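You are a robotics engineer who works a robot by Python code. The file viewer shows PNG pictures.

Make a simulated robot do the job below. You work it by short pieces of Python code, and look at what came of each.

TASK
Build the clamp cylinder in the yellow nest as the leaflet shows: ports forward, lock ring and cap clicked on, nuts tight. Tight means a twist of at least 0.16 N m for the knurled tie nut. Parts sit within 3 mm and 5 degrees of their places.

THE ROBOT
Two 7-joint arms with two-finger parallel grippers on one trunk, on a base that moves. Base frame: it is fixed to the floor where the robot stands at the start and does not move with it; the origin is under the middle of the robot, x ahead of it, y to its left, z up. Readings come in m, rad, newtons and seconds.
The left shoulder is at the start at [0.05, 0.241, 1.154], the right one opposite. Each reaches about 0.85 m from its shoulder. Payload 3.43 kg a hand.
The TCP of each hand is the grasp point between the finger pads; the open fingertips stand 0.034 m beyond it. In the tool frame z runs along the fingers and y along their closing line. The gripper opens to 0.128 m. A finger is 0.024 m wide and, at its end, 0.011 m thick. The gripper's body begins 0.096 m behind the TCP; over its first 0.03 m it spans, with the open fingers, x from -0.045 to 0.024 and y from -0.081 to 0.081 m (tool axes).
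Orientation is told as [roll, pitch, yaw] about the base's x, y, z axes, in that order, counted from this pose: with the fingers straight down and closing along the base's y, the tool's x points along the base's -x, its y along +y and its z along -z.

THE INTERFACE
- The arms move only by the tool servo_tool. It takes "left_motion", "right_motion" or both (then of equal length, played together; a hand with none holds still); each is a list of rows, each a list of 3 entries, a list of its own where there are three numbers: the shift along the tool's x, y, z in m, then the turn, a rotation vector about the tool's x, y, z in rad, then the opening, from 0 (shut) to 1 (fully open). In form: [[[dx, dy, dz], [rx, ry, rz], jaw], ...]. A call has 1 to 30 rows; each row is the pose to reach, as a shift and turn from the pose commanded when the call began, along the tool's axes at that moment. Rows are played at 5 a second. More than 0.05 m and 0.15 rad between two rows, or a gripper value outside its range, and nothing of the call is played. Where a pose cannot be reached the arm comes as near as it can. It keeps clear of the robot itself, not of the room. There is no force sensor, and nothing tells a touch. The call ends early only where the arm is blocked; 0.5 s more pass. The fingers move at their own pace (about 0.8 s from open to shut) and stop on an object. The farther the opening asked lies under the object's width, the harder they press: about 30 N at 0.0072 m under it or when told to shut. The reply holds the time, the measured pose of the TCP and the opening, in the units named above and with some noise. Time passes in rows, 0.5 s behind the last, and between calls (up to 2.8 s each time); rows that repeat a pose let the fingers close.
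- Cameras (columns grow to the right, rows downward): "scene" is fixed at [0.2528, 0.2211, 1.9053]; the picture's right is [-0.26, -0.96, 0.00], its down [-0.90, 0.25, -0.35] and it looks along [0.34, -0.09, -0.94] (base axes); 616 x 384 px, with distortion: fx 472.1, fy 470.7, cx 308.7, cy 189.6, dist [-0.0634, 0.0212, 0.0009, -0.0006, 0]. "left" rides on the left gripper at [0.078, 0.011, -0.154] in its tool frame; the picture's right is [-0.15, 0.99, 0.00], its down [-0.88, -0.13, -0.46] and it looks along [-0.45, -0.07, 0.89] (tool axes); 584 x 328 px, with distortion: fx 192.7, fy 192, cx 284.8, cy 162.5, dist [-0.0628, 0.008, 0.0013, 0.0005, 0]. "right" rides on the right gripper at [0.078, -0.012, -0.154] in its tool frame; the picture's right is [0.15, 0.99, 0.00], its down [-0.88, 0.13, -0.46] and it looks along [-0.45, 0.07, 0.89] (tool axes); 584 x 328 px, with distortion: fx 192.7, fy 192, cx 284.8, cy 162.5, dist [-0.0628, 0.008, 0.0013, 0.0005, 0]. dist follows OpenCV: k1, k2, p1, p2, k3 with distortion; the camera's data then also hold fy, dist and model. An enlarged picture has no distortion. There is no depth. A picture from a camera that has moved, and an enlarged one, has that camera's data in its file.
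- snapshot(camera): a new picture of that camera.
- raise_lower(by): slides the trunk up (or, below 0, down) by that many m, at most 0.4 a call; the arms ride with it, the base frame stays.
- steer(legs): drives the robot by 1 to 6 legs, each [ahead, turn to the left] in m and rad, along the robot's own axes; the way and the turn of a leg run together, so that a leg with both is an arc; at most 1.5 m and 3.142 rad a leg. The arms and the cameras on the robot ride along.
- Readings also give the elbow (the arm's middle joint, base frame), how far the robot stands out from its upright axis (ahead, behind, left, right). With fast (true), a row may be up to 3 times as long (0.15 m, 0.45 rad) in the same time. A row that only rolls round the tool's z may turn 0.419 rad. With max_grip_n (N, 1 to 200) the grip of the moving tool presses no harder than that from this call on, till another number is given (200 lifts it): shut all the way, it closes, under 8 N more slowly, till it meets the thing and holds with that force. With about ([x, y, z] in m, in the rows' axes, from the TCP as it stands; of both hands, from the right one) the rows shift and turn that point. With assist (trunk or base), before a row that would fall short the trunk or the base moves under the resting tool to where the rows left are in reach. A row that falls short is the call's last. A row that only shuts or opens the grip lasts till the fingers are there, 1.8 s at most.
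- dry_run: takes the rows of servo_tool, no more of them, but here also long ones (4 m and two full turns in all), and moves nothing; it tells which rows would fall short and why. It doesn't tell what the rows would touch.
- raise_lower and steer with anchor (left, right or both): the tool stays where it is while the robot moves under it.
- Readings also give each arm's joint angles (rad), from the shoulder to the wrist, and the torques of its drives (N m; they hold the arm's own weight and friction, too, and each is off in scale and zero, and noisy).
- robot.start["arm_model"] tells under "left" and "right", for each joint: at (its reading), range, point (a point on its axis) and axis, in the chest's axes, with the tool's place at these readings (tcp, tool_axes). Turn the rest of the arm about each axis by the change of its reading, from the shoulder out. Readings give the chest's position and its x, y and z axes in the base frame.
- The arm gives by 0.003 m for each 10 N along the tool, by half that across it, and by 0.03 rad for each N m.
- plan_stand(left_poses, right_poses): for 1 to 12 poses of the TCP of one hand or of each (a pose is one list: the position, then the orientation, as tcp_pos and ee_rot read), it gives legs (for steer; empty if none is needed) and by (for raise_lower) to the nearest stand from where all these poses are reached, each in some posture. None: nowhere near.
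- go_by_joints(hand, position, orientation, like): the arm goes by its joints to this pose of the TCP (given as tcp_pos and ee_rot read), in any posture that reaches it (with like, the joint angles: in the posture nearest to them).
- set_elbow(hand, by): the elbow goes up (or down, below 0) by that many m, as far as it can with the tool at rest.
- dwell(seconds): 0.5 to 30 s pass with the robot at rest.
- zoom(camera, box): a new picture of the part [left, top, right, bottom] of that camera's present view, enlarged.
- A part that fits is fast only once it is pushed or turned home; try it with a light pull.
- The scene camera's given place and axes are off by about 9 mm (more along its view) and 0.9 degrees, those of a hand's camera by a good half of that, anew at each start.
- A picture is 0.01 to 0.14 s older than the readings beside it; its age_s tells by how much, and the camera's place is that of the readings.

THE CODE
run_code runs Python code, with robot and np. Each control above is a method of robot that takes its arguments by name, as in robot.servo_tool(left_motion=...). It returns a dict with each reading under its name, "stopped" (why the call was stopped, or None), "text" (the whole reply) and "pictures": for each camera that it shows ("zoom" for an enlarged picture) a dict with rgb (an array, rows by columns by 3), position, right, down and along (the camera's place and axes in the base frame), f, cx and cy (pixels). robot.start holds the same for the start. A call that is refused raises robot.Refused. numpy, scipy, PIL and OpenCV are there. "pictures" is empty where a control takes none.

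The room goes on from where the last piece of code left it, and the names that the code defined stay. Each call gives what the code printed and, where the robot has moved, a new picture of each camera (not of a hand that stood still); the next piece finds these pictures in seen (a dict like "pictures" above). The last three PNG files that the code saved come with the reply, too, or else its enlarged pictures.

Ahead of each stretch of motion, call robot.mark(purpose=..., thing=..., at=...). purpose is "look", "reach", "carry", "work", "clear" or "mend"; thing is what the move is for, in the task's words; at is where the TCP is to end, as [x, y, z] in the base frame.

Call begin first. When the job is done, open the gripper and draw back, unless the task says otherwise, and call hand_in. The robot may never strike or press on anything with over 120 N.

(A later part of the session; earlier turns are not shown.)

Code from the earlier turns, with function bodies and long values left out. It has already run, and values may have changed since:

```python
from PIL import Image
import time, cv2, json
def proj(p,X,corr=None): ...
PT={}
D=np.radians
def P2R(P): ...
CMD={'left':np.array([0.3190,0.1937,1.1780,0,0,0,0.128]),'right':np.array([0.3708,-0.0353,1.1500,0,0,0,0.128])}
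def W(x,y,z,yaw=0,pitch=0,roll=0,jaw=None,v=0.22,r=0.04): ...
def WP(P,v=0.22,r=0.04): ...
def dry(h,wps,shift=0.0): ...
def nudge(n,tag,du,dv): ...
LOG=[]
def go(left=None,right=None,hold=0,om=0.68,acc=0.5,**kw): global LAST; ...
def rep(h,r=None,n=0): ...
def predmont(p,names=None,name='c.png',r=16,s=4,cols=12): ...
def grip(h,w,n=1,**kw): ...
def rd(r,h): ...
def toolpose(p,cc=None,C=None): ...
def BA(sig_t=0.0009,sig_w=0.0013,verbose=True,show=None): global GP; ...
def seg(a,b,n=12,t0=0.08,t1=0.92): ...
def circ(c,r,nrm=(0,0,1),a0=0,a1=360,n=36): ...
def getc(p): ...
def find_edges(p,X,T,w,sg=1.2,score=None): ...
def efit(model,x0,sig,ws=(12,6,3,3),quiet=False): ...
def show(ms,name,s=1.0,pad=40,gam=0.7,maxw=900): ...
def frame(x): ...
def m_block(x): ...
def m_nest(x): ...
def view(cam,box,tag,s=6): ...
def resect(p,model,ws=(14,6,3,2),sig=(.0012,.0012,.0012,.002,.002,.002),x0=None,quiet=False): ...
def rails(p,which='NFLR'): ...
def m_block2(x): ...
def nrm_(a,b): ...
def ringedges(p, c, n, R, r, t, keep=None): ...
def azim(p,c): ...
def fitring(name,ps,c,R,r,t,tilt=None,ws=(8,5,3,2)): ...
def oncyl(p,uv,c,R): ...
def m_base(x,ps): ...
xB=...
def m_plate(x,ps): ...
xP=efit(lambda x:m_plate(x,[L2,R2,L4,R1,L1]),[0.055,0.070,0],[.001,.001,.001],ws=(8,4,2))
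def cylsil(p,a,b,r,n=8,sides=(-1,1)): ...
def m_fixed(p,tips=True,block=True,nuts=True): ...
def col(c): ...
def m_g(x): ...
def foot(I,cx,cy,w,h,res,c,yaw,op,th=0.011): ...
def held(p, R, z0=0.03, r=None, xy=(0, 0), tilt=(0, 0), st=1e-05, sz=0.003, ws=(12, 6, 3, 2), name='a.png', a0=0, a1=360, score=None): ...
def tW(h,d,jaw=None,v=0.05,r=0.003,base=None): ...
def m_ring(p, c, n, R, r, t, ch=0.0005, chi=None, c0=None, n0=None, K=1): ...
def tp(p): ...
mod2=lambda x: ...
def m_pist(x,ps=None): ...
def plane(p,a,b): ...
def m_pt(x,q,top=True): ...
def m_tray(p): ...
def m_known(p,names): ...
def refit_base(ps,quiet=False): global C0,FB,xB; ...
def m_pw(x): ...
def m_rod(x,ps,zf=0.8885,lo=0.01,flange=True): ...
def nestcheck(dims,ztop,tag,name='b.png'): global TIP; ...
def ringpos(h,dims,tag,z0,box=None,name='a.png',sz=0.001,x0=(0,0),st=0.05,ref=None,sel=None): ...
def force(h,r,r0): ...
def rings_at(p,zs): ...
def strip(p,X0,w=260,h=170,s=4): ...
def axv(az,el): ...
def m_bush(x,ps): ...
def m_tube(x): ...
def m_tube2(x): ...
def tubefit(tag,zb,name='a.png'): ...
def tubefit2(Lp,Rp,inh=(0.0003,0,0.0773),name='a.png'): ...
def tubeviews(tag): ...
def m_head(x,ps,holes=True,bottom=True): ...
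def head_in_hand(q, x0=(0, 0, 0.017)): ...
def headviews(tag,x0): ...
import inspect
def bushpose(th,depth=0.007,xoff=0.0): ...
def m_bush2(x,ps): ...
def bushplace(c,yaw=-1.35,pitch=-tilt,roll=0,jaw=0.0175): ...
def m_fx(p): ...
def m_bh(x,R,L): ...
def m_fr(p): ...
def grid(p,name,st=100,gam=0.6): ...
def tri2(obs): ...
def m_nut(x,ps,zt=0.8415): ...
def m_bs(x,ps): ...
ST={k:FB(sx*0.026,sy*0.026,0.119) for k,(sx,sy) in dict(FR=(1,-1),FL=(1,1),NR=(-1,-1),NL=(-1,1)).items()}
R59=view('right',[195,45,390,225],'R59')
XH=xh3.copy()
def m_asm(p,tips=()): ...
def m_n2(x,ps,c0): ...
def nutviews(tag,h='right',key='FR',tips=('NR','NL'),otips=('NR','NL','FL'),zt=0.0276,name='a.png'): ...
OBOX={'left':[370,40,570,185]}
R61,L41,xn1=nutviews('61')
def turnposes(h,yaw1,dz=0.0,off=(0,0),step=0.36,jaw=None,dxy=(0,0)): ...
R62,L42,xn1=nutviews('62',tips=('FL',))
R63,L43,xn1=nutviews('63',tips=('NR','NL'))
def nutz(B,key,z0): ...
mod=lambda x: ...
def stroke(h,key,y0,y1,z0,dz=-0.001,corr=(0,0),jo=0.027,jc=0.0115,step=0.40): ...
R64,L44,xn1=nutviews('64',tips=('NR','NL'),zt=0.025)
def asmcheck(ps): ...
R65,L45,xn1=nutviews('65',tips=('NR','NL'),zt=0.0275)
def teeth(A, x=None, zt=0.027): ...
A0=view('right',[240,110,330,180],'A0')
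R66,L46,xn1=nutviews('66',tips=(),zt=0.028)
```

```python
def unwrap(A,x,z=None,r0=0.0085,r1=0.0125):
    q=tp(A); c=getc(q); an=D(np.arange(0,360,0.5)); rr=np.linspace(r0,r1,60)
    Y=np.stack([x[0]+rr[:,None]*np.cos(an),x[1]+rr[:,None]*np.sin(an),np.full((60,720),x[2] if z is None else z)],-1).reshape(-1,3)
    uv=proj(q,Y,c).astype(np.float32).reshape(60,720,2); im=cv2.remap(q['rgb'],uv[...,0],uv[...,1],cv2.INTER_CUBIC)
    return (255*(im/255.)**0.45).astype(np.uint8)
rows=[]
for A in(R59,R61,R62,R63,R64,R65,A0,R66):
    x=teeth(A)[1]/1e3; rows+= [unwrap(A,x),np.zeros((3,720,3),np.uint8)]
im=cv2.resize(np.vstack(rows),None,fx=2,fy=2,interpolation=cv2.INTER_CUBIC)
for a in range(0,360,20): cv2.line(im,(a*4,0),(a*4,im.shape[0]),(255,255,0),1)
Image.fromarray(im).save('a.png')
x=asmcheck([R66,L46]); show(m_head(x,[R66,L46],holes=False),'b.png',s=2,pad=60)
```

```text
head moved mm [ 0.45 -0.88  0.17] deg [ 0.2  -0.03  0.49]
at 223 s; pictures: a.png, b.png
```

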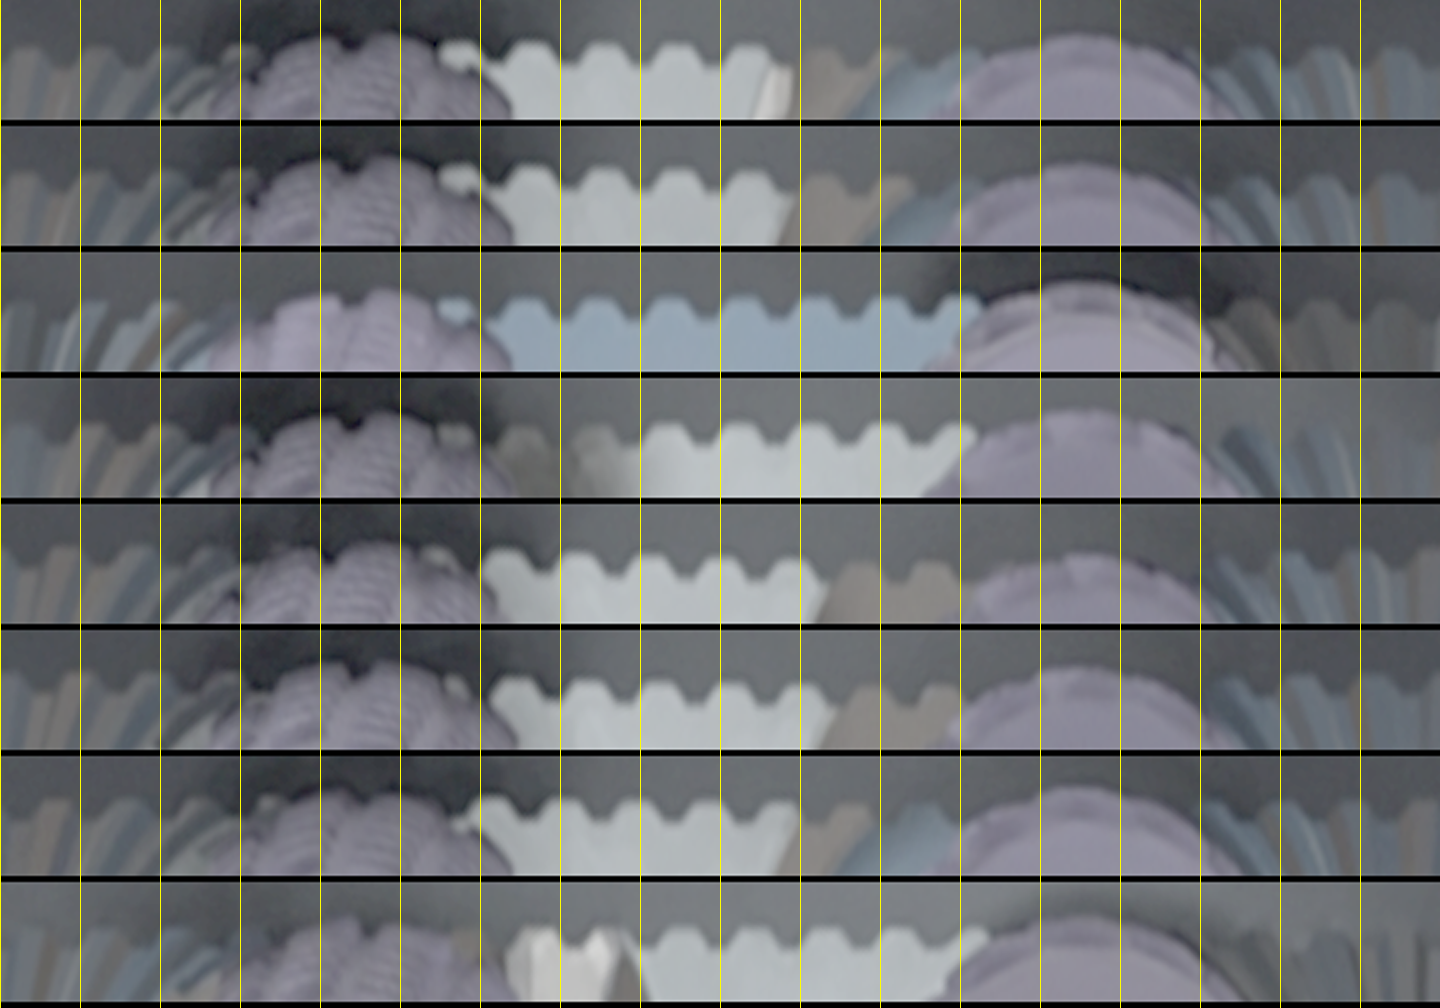

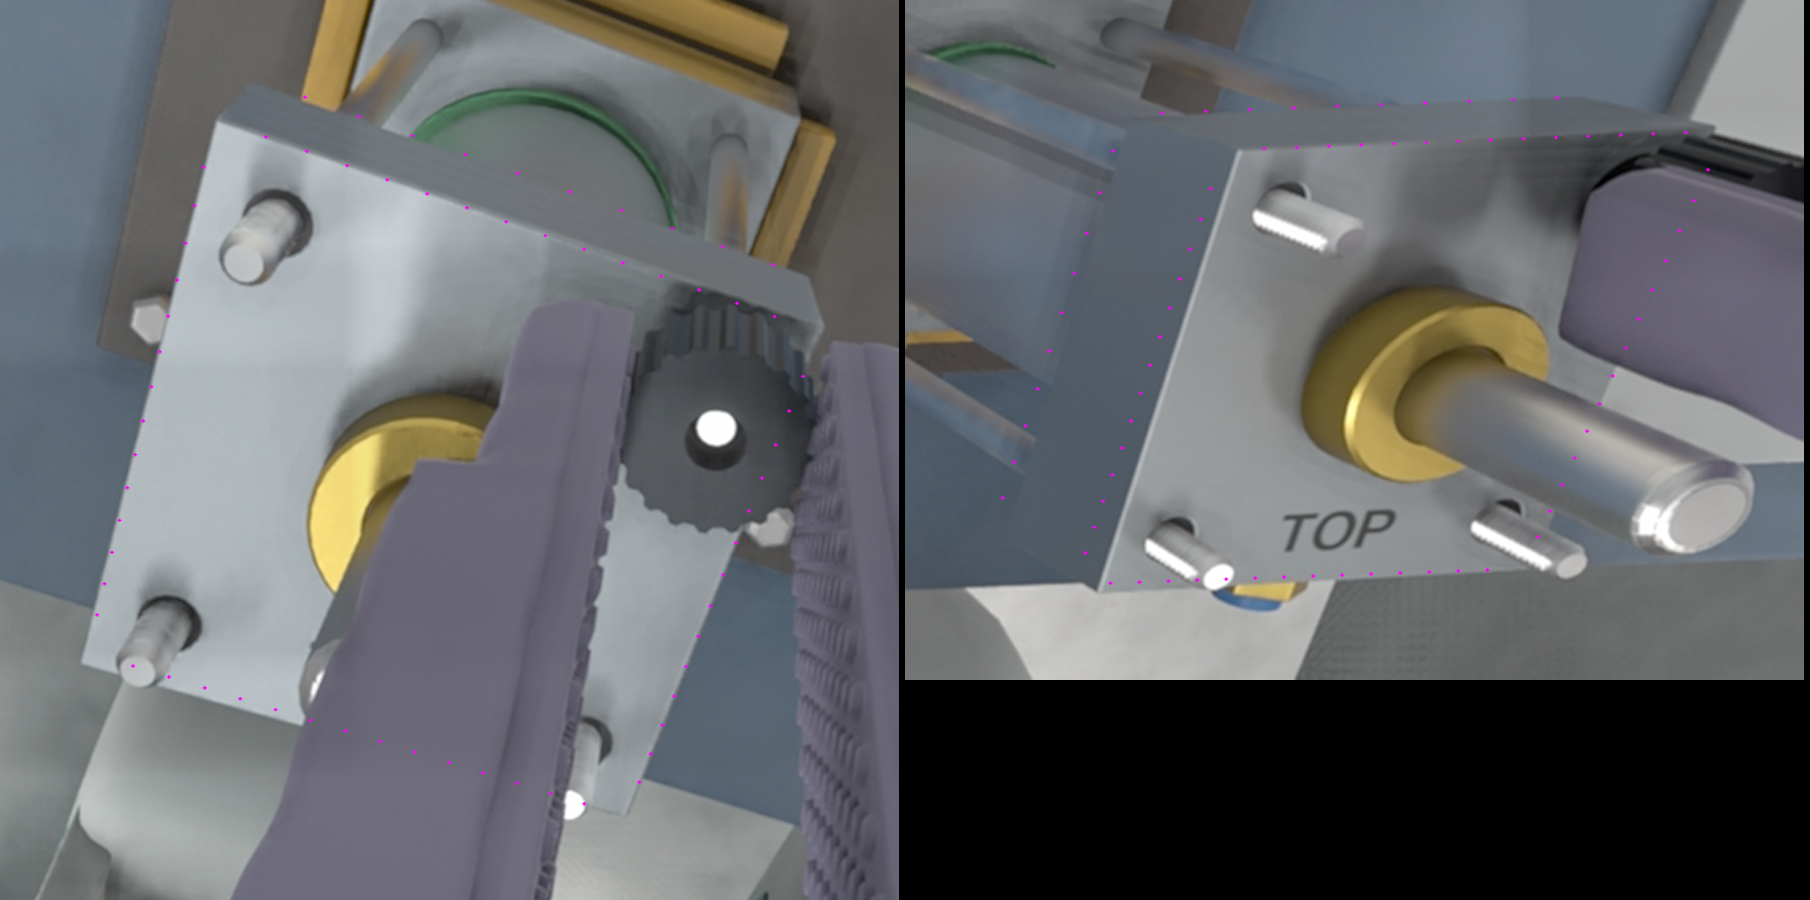

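```python
def hfit(ps,x0=None,ws=(16,10,6,3,2),holes=False):
    x0=XH if x0 is None else x0
    x=efit(lambda x:m_head(x,ps,holes=holes),x0,[.002,.002,.002,.03,.03,.03,.00005,.00005,.00005],ws=ws,quiet=False); print('head moved mm',np.round(1e3*(x[:3]-XH[:3]),2),'yaw,roll,pitch deg',np.round(np.degrees(x[3:6]-XH[3:6]),2)); return x
x=hfit([R66,L46]); x=hfit([R66,L46],x,ws=(8,4,2))
show(m_head(x,[R66,L46],holes=False),'b.png',s=2,pad=60)
def m_bb(x,ps):
    F=frame(x); a=0.035; M=[]
    for p in ps:
        for A,B in(((a,a),(a,-a)),((a,a),(-a,a))): M.append((p,seg(F(*A,0),F(*B,0),14)))
        for k in((1,1),(-1,1),(-1,-1)): M.append((p,circ(F(k[0]*0.026,k[1]*0.026,0.119),0.00195,n=12)))
    return M
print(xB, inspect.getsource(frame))
xb4=efit(lambda x:m_bb(x,[R66,L46]),xB[:6],[.001,.001,.001,.01,.01,.01],ws=(10,6,3,2)); print(np.round(1e3*(xb4[:3]-xB[:3]),2),np.degrees(xb4[3:]-xB[3:6]))
show(m_bb(xb4,[R66,L46]),'a.png',s=1.5,pad=60)
S=view('scene',[285,180,380,275],'S'); Image.fromarray(S['rgb']).save('c.png')
```

```text
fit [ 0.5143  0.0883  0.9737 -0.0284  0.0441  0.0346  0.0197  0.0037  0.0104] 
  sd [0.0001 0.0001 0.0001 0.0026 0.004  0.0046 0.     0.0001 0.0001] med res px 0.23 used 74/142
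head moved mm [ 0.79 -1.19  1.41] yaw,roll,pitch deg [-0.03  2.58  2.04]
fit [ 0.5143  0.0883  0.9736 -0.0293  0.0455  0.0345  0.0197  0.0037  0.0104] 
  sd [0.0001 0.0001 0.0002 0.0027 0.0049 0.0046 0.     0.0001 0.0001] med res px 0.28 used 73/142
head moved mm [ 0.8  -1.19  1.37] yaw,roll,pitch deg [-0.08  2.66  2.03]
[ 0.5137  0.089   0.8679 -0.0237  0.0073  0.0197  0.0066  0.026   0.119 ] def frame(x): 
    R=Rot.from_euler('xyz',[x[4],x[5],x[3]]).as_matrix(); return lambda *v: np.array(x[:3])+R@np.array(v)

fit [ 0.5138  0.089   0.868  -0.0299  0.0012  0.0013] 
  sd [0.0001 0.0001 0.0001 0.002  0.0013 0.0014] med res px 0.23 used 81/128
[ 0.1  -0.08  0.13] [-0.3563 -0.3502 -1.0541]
at 223 s; pictures: b.png, a.png, c.png
```

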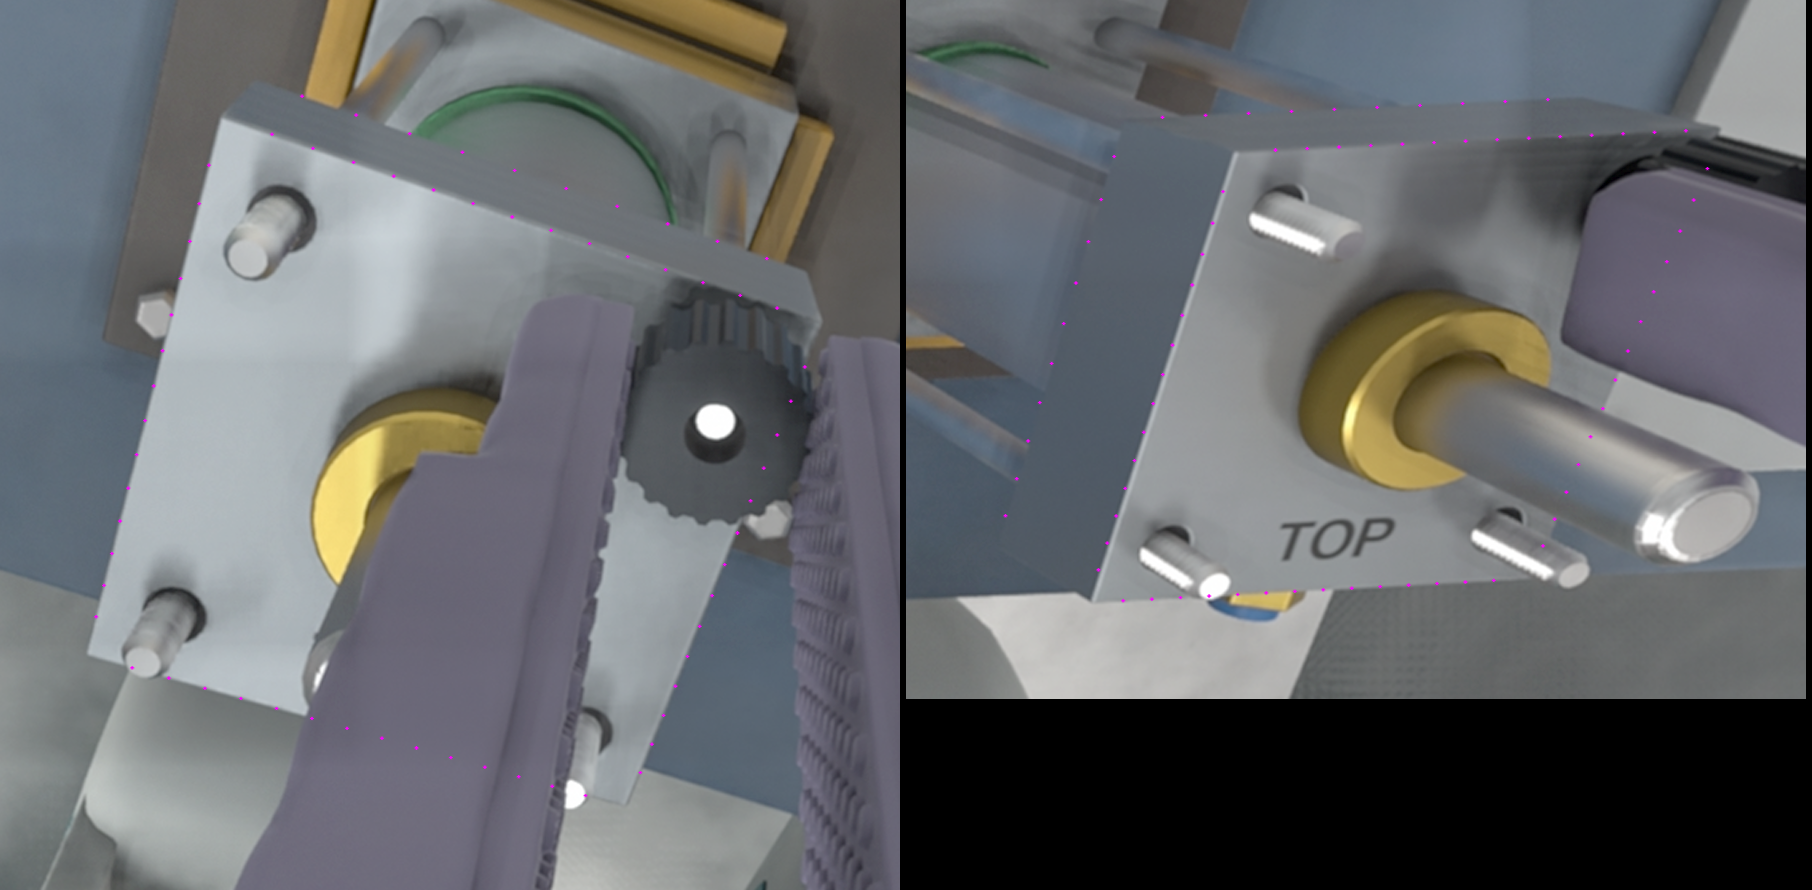

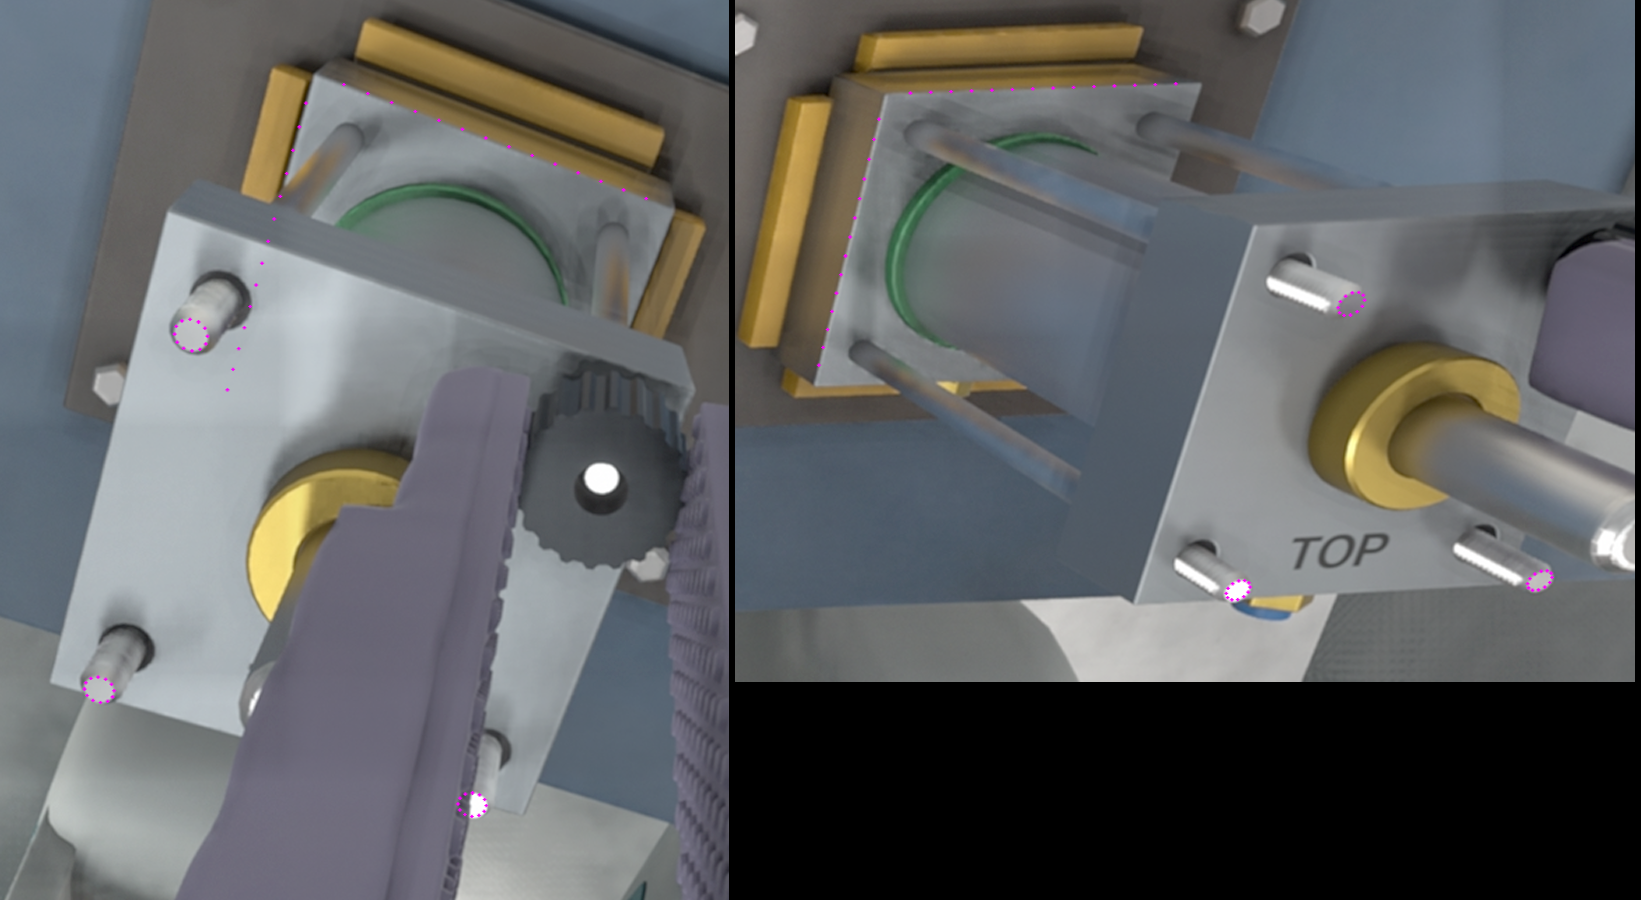

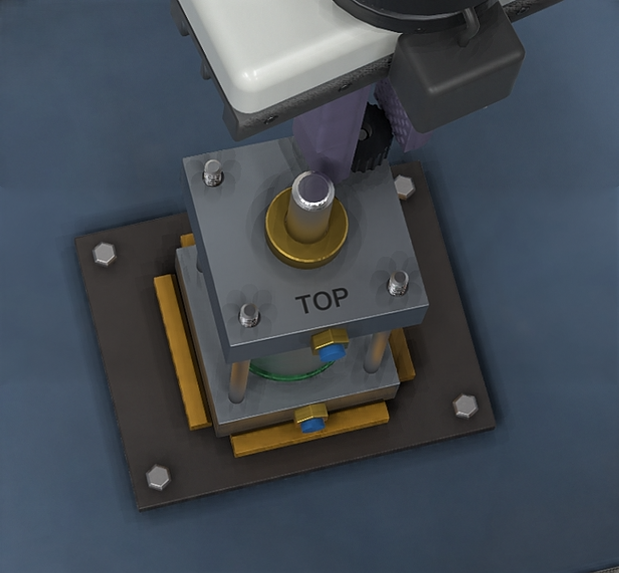

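```python
for ps in([R63,L43],[R64,L44],[R65,L45]):
    for p in ps: resect(p,lambda p:rails(p)+m_plate(xP,[p]),quiet=True)
    x=hfit(ps,ws=(10,6,3,2))
show(m_head(x,[R65,L45],holes=False),'b.png',s=2,pad=60)
for l in LOG[-12:]: print(np.round(np.degrees(l[0]['right'][3]),1), l[1]['right_joint torques'][-1], l[1]['right_ee_rot'])
```

```text
fit [ 0.5135  0.0892  0.972  -0.0315 -0.0016 -0.0034  0.0197  0.0037  0.0104] 
  sd [0.0001 0.0001 0.0001 0.0027 0.0028 0.0044 0.     0.0001 0.0001] med res px 0.18 used 87/142
head moved mm [ 0.02 -0.28 -0.26] yaw,roll,pitch deg [-0.21 -0.04 -0.14]
fit [ 0.5137  0.0894  0.9723 -0.0333 -0.0033 -0.0002  0.0197  0.0037  0.0104] 
  sd [0.0001 0.0001 0.0001 0.0028 0.0039 0.0047 0.     0.0001 0.0001] med res px 0.15 used 80/142
head moved mm [ 0.17 -0.1   0.04] yaw,roll,pitch deg [-0.31 -0.13  0.05]
fit [ 0.5137  0.0889  0.9722 -0.0349 -0.0022 -0.0005  0.0197  0.0037  0.0104] 
  sd [0.0001 0.0001 0.0001 0.0025 0.0033 0.0043 0.     0.0001 0.0001] med res px 0.15 used 84/142
head moved mm [ 0.22 -0.57 -0.08] yaw,roll,pitch deg [-0.4  -0.07  0.03]
72.0 -0.02 [0.006, 0.0, 1.256]
72.0 -0.01 [0.005, -0.002, 1.254]
-108.0 0.01 [0.0, 0.007, -1.89]
-266.0 0.05 [-0.004, -0.003, 1.637]
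70.0 -0.05 [-0.001, -0.003, 1.223]
-284.0 -0.08 [0.003, 0.0, 1.322]
70.0 0.01 [-0.001, -0.003, 1.223]
-284.0 0.0 [-0.006, 0.001, 1.32]
70.0 0.01 [-0.004, -0.001, 1.225]
-284.0 0.01 [0.004, -0.004, 1.324]
70.0 0.0 [0.003, 0.004, 1.226]
-170.0 -0.02 [0.0, 0.004, -2.971]
at 223 s; pictures: b.png
```

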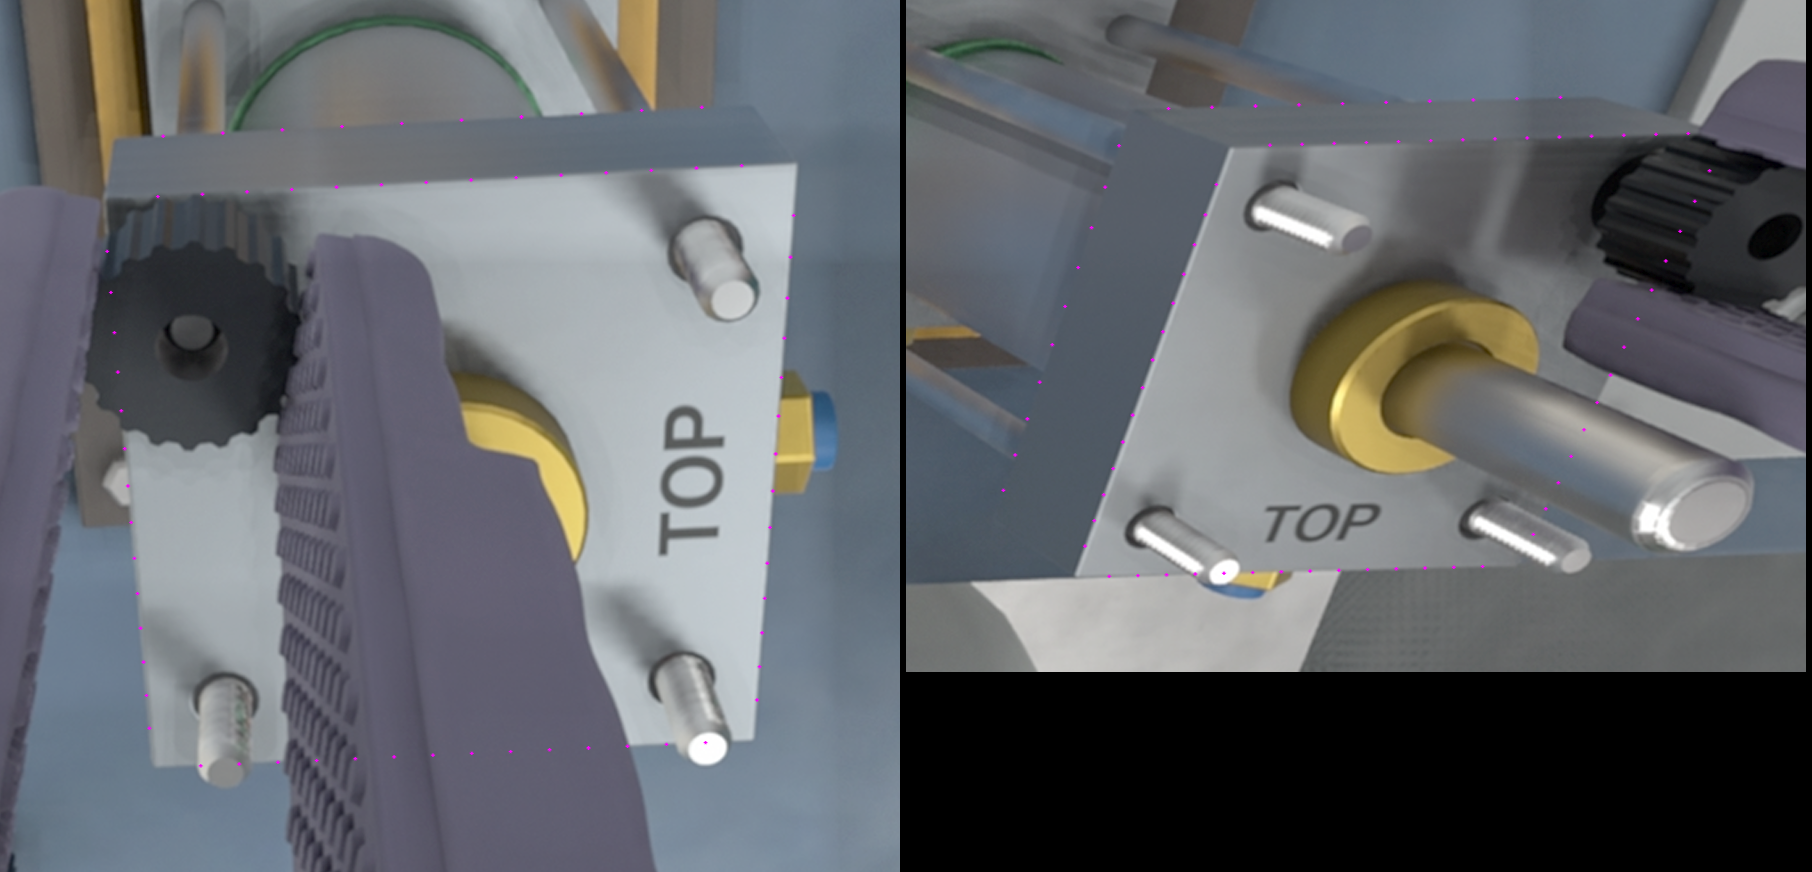

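```python
xht=hfit([R66,L46],x0=np.r_[0.5143,0.0883,0.9736,-0.0293,0.0455,0.0345,XH[6:]],ws=(4,2))
for B in(L45,L46):
    mod=lambda x:[(B,circ([x[0],x[1],1.0208],0.0053,n=24))]+cylsil(B,[x[2],x[3],0.99],[x[0],x[1],1.018],0.00695,n=12)
    print(B['tag'],efit(mod,[0.5138,0.089,0.5138,0.089],[.001]*4,ws=(10,5,2),quiet=True))
def depth(A,zt):
    q=tp(A); x=teeth(A,zt=zt)[1]/1e3
    mod=lambda y:[(q,circ([y[0],y[1],x[2]],0.0033,a0=70,a1=290,n=20)),(q,circ([y[0],y[1],x[2]+y[2]],0.00205,a0=100,a1=260,n=14))]
    return mod,x
ims=[]
for A,d0 in((R64,0.0065),(R65,0.0045),(A0,0.0045),(R66,0.0038)):
    mod,x=depth(A,0.027); y=efit(mod,[x[0],x[1],d0],[.0005,.0005,.001],ws=(4,2),quiet=True); print(A['tag'],'stud tip below nut top mm',1e3*y[2])
s=ST['FR']; F=frame(xht[:6]); n=F(0,0,1)-F(0,0,0); zc=F(0.026,-0.026,0)[2]; print('head top at stud',zc)
show([(L46,circ([s[0],s[1],zc],0.007,n,n=30)),(L46,circ([s[0],s[1],0.9907],0.0106,n=30))],'a.png',s=6,pad=30,gam=0.45,maxw=1100)
show([(L45,circ([s[0],s[1],0.9723],0.007,n=30)),(L45,circ([s[0],s[1],0.9914],0.0106,n=30))],'b.png',s=6,pad=30,gam=0.45,maxw=1100)
```

```text
fit [ 0.5143  0.0883  0.9737 -0.0292  0.0455  0.0357  0.0197  0.0037  0.0104] 
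  sd [0.0001 0.0001 0.0002 0.0029 0.0046 0.0047 0.     0.0001 0.0001] med res px 0.24 used 71/142
head moved mm [ 0.82 -1.21  1.44] yaw,roll,pitch deg [-0.08  2.66  2.1 ]
B65 [0.514  0.0886 0.5141 0.0888]
B66 [0.5143 0.0886 0.5144 0.0887]
A64 stud tip below nut top mm 6.964668561888127
A65 stud tip below nut top mm 4.690999049497862
A0 stud tip below nut top mm 4.568386103674252
A66 stud tip below nut top mm 3.5958135553797788
head top at stud 0.9715834883549537
at 223 s; pictures: a.png, b.png
```

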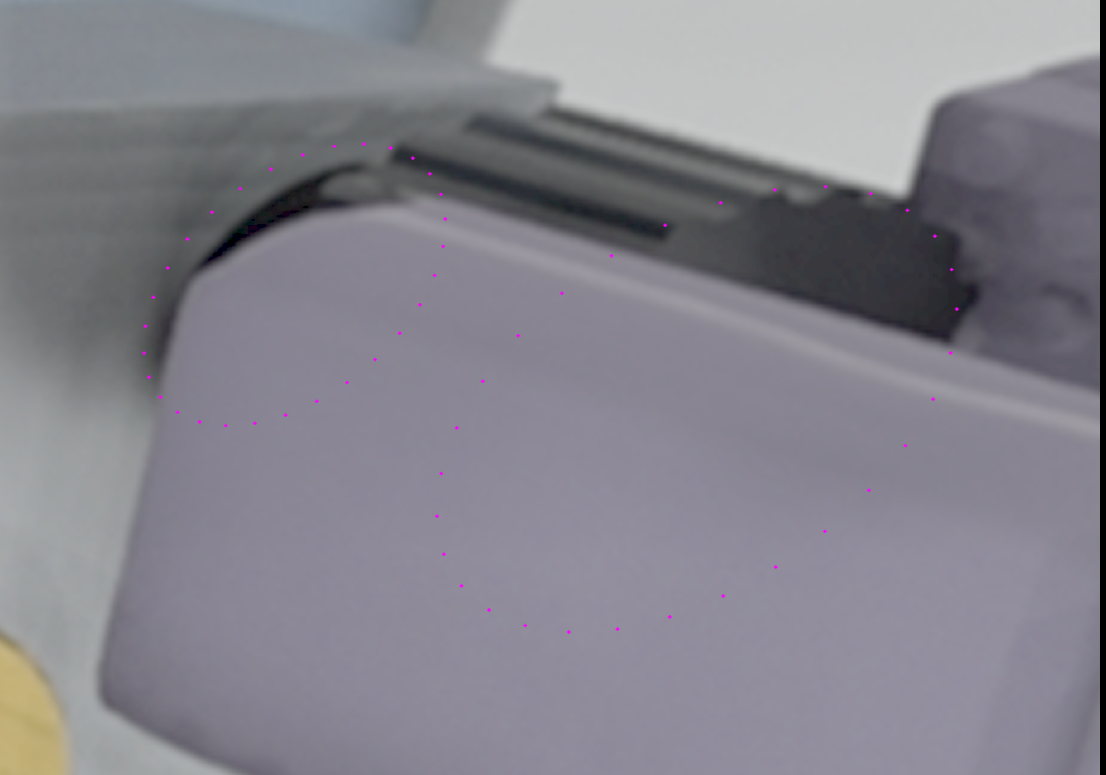

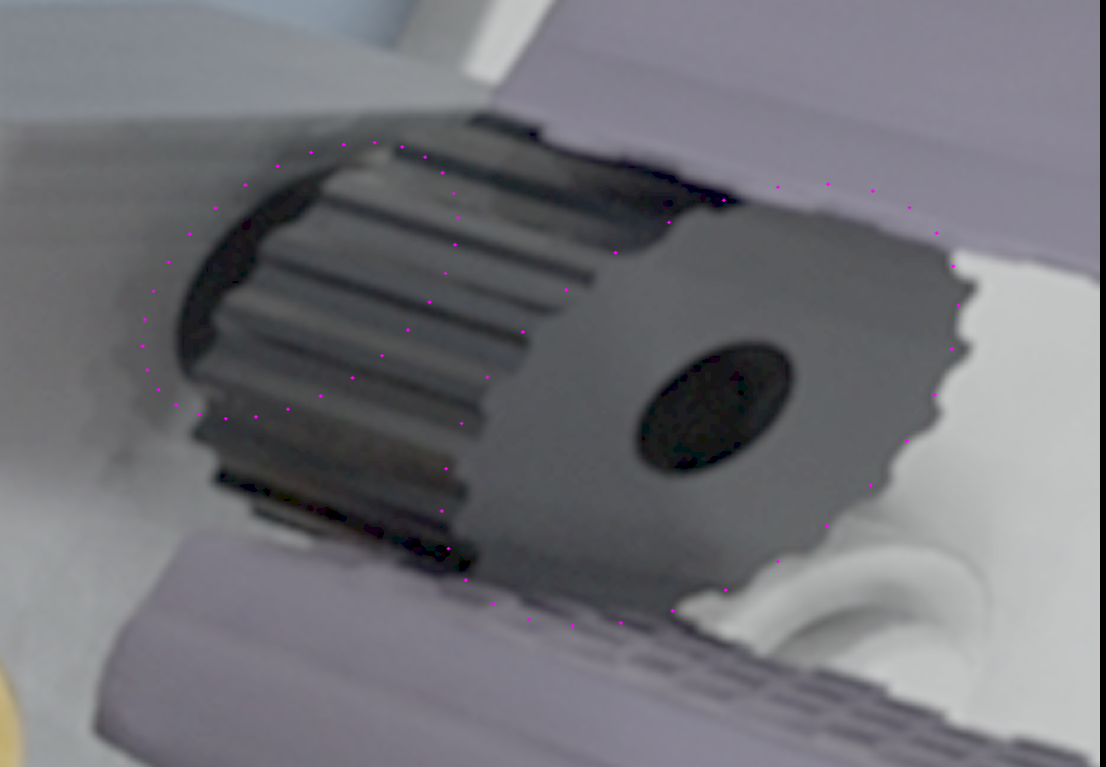

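```python
robot.mark(purpose='mend',thing='knurled tie nut (back off so that the head lies level)',at=[0.5391,0.0621,1.0195])
r=go(right=turnposes('right',-60,dz=0.0010,step=0.3))
R67=view('right',[195,45,390,225],'R67'); L47=view('left',OBOX['left'],'L47')
for p in(R67,L47): resect(p,lambda p:rails(p)+m_plate(xP,[p]))
x=hfit([R67,L47],x0=(XH+xht)/2); x=hfit([R67,L47],x0=x,ws=(6,3,2))
show(m_head(x,[R67,L47],holes=False),'b.png',s=2,pad=60)
mod,x_=depth(R67,0.028); y=efit(mod,[x_[0],x_[1],0.004],[.0005,.0005,.001],ws=(4,2),quiet=True); print('stud tip below nut top mm',1e3*y[2])
rows=[]
for A in(A0,R66,R67):
    x_=teeth(A,zt=0.028)[1]/1e3; rows+= [unwrap(A,x_),np.zeros((3,720,3),np.uint8)]
im=cv2.resize(np.vstack(rows),None,fx=2,fy=2,interpolation=cv2.INTER_CUBIC)
for a in range(0,360,18): cv2.line(im,(a*4,0),(a*4,im.shape[0]),(255,255,0),1)
Image.fromarray(im).save('a.png')
```

```text
t=225.1 rows=8 right cmd [0.5391 0.0621 1.0199] [-60.   0.   0.] err mm [ 0.3 -0.9  0.3] mrad [-0. -4.  4.] open 0.0193 
   q [1.944, 0.042, -1.662, 1.52, -1.197, 1.518, -0.646] tau [14.79, 2.78, 6.76, -1.87, 0.22, 0.04, 0.01] chest [0.144, -0.0008, 1.1514]
R67 true-cmd mm [ 0.25 -0.73  0.37] mrad [ 1.  -3.5  3.6] true-read [-0.1  0.2  0.1]
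L47 true-cmd mm [-0.29  1.35  0.62] mrad [-1.2 -1.1 -3.4] true-read [-0.2 -0.1 -0.9]
fit [ 0.5139  0.0889  0.9731 -0.0352  0.0214  0.0124  0.0197  0.0037  0.0104] 
  sd [0.0001 0.0001 0.0002 0.0025 0.0031 0.0047 0.     0.0001 0.0001] med res px 0.32 used 77/132
head moved mm [ 0.37 -0.63  0.88] yaw,roll,pitch deg [-0.42  1.28  0.77]
fit [ 0.5138  0.0885  0.9728 -0.0353  0.0199  0.0154  0.0197  0.0037  0.0104] 
  sd [0.0001 0.0001 0.0002 0.0026 0.0026 0.005  0.     0.0001 0.0001] med res px 0.12 used 77/132
head moved mm [ 0.35 -0.97  0.59] yaw,roll,pitch deg [-0.42  1.19  0.94]
stud tip below nut top mm 4.244832785253278
at 225 s; pictures: scene, right, b.png, a.png
```

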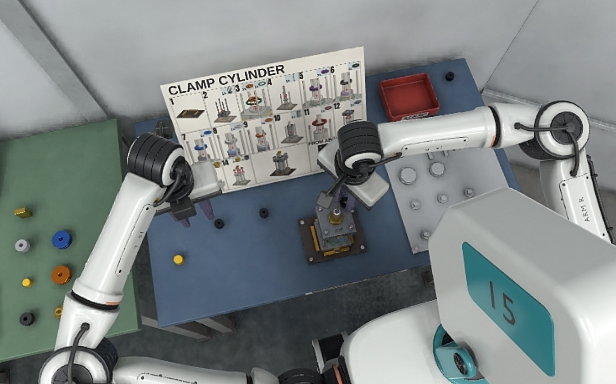

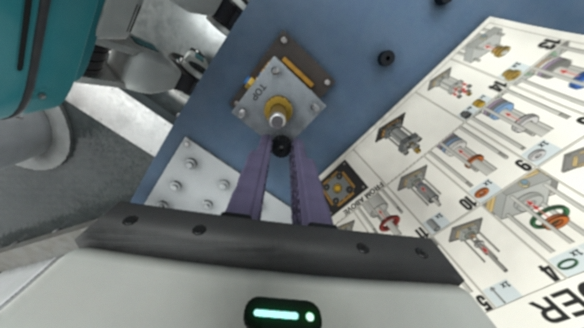

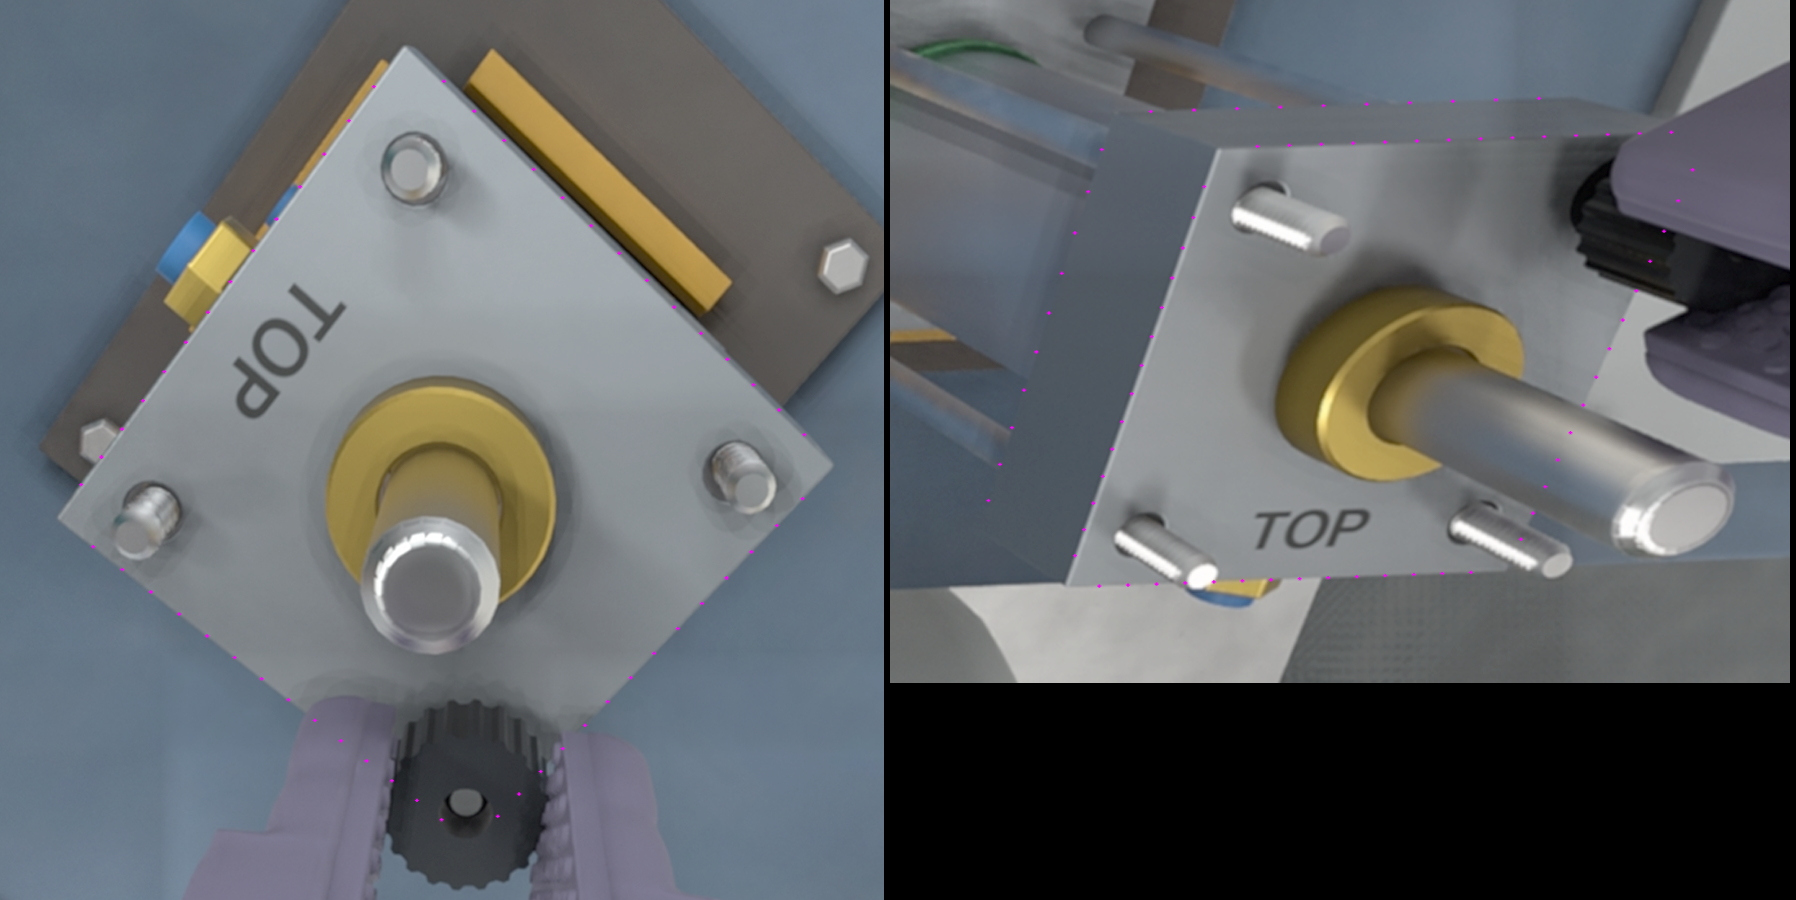

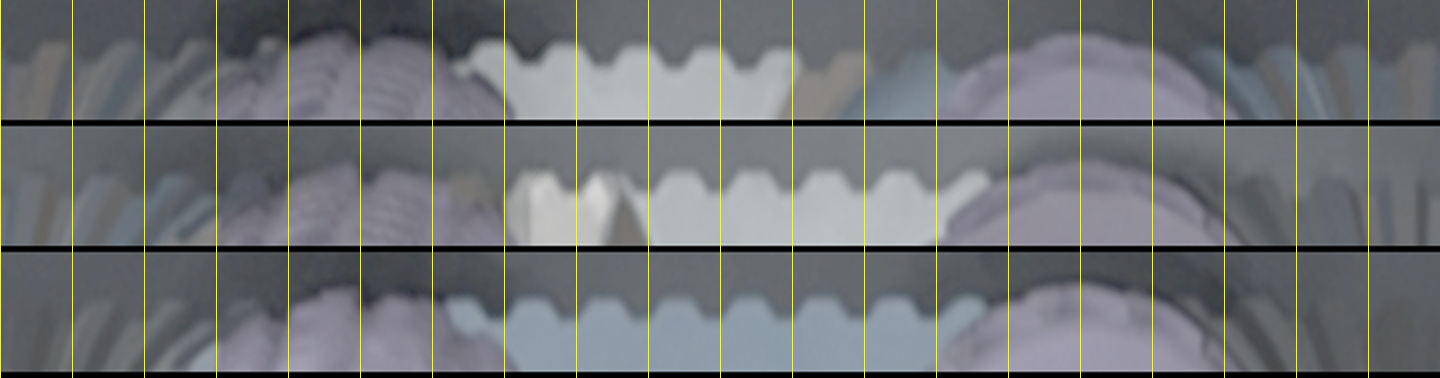

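```python
r=go(right=turnposes('right',28,dz=0.0003,step=0.3))
R68=view('right',[195,45,390,225],'R68'); L48=view('left',OBOX['left'],'L48')
for p in(R68,L48): resect(p,lambda p:rails(p)+m_plate(xP,[p]))
x=hfit([R68,L48],x0=XH); x=hfit([R68,L48],x0=x,ws=(6,3,2))
show(m_head(x,[R68,L48],holes=False),'b.png',s=2,pad=60)
nD=PT['nutD']
def nutpose(top,yaw,pitch=0,jaw=0.036,zt=0.027,off=(0,0)):
    P=np.array([0,0,0,D(yaw),D(pitch),0,jaw]); P[:3]=np.array(top)-P2R(P)@[off[0],off[1],zt]; return P
for pit in(-14,-17,-20,-23):
    G=nutpose(nD,-8,pit); H=G.copy(); H[2]+=0.025
    print(pit,dry('right',[W(0.539,0.062,1.07,28),W(0.65,-0.15,1.02,5,pit/2),WP(H),WP(G)]))
s=ST['NL']
print(dry('left',[W(0.6035,0.23,0.95,195),WP(nutpose(PT['nutB'],200))]))
```

```text
t=226.9 rows=7 right cmd [0.5391 0.0621 1.0202] [28.  0.  0.] err mm [-1.1  0.4  0.2] mrad [ 1. -6. -2.] open 0.0192 
   q [1.831, 0.044, -1.534, 1.524, -1.319, 1.628, -2.138] tau [13.59, 0.54, 6.95, -0.44, 0.59, -0.06, -0.03] chest [0.1439, -0.0004, 1.1527]
R68 true-cmd mm [-0.47  0.49  0.28] mrad [ 1.2 -5.1  1.1] true-read [0.6 0.1 0.1]
L48 true-cmd mm [-0.31  1.28  0.6 ] mrad [-1.2 -1.2 -3.4] true-read [-0.2 -0.1 -0.8]
fit [ 0.5126  0.0892  0.9726 -0.0372 -0.003  -0.008   0.0197  0.0037  0.0104] 
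  sd [0.0001 0.0001 0.0001 0.0025 0.0043 0.0046 0.     0.0001 0.0001] med res px 0.11 used 78/142
head moved mm [-0.9  -0.23  0.31] yaw,roll,pitch deg [-0.54 -0.12 -0.4 ]
fit [ 0.5126  0.0892  0.9726 -0.0374 -0.0032 -0.0096  0.0197  0.0037  0.0104] 
  sd [0.0001 0.0001 0.0001 0.0025 0.0041 0.0049 0.     0.0001 0.0001] med res px 0.14 used 80/142
head moved mm [-0.92 -0.24  0.33] yaw,roll,pitch deg [-0.54 -0.13 -0.49]
-14 every row is in reach
-17 every row is in reach
-20 every row is in reach
-23 every row is in reach
every row is in reach
at 227 s; pictures: scene, right, b.png
```

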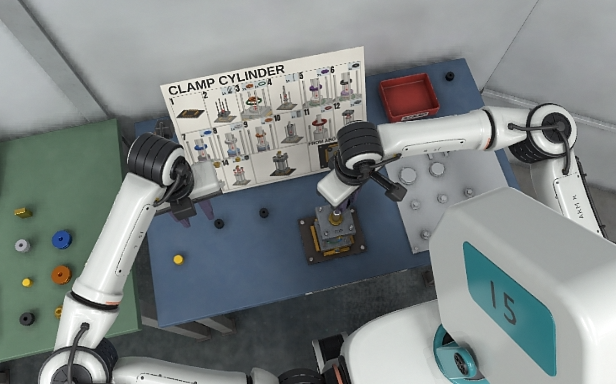

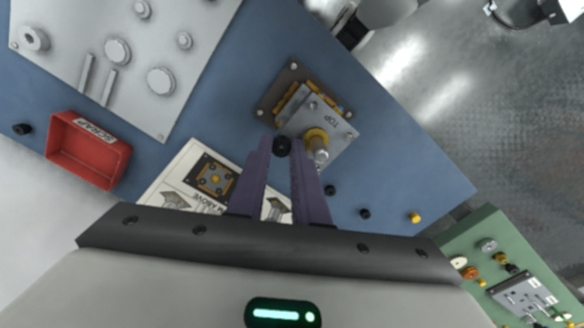

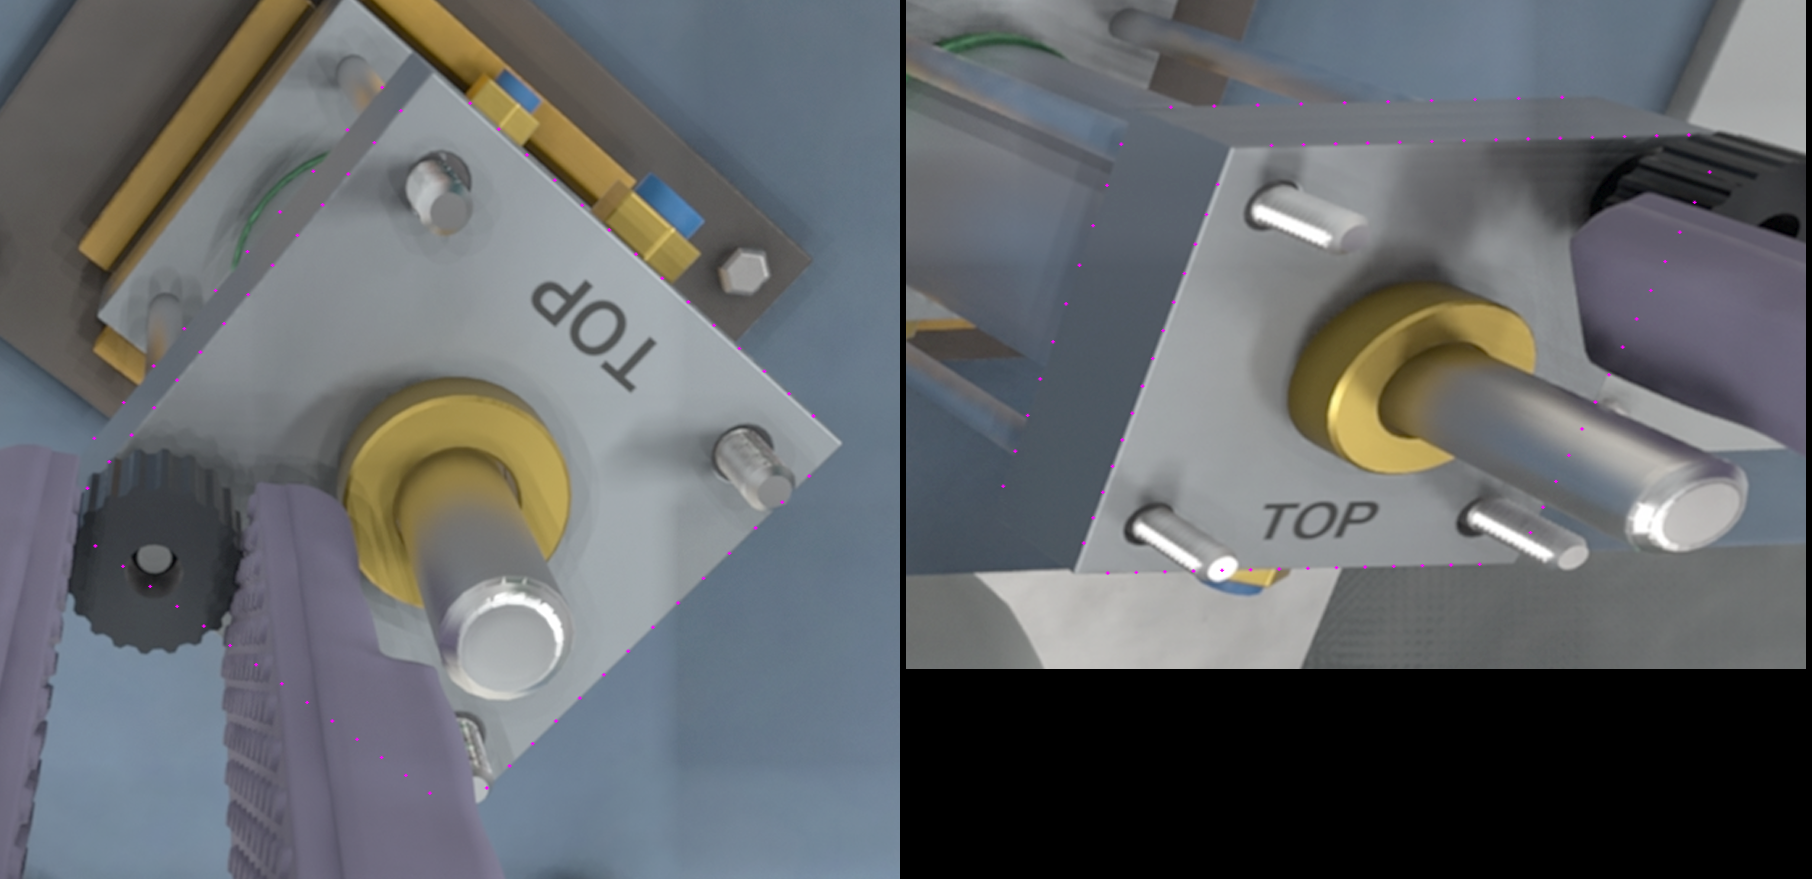

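```python
for pit in(0,-4,-8,-11):
    G=nutpose(nD,-8,pit); H=G.copy(); H[2]+=0.025
    print(pit,dry('right',[W(0.539,0.062,1.07,28),W(0.65,-0.15,1.02,5,pit/2),WP(H),WP(G)]))
s=ST['NL']
print(dry('left',[W(0.6035,0.23,0.95,195),WP(nutpose(PT['nutB'],200)),W(0.58,0.21,1.04,215)]))
print(robot.plan_stand(right_poses=[[0.8526,-0.3307,0.886,0,0,D(-8)]]))
```

```text
0 right hand would fall short: row 3, 4 (row 3: joint 7 at its end (1 is at the shoulder); short by 0.075 m and 0.052 rad; no clear posture reaches the last pose from here; it does with the base 0.1 m ahead and 0.0 to the left; it does with the tool turned by [-0.07, -0.524, 0.0] rad about the base axes; with assist the robot looks for a place from which the rows are in reach)
-4 right hand would fall short: row 3, 4 (row 3: joint 7 at its end (1 is at the shoulder); short by 0.053 m and 0.035 rad; no clear posture reaches the last pose from here; it does with the base 0.1 m ahead and 0.0 to the left; it does with the tool turned by [-0.07, -0.524, 0.0] rad about the base axes; with assist the robot looks for a place from which the rows are in reach)
-8 right hand would fall short: row 3, 4 (row 3: joint 7 at its end (1 is at the shoulder); short by 0.028 m and 0.017 rad; no clear posture reaches the last pose from here; it does with the base 0.1 m ahead and 0.0 to the left; it does with the tool turned by [0.314, -0.419, 0.052] rad about the base axes; with assist the robot looks for a place from which the rows are in reach)
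-11 right hand would fall short: row 3, 4 (row 3: joint 7 at its end (1 is at the shoulder); short by 0.009 m and 0.0 rad; no clear posture reaches the last pose from here; it does with the base 0.1 m ahead and 0.0 to the left; it does with the tool turned by [-0.035, -0.262, 0.0] rad about the base axes; with assist the robot looks for a place from which the rows are in reach)
every row is in reach
{'stopped': None, 'text': 'legs: [[0.0, -0.785], [0.1061, 0.0], [0.0, 1.047]]\nby: 0.0', 'legs': [[0.0, -0.785], [0.1061, 0.0], [0.0, 1.047]], 'by': 0.0, 'pictures': {}}
at 227 s; pictures: scene
```

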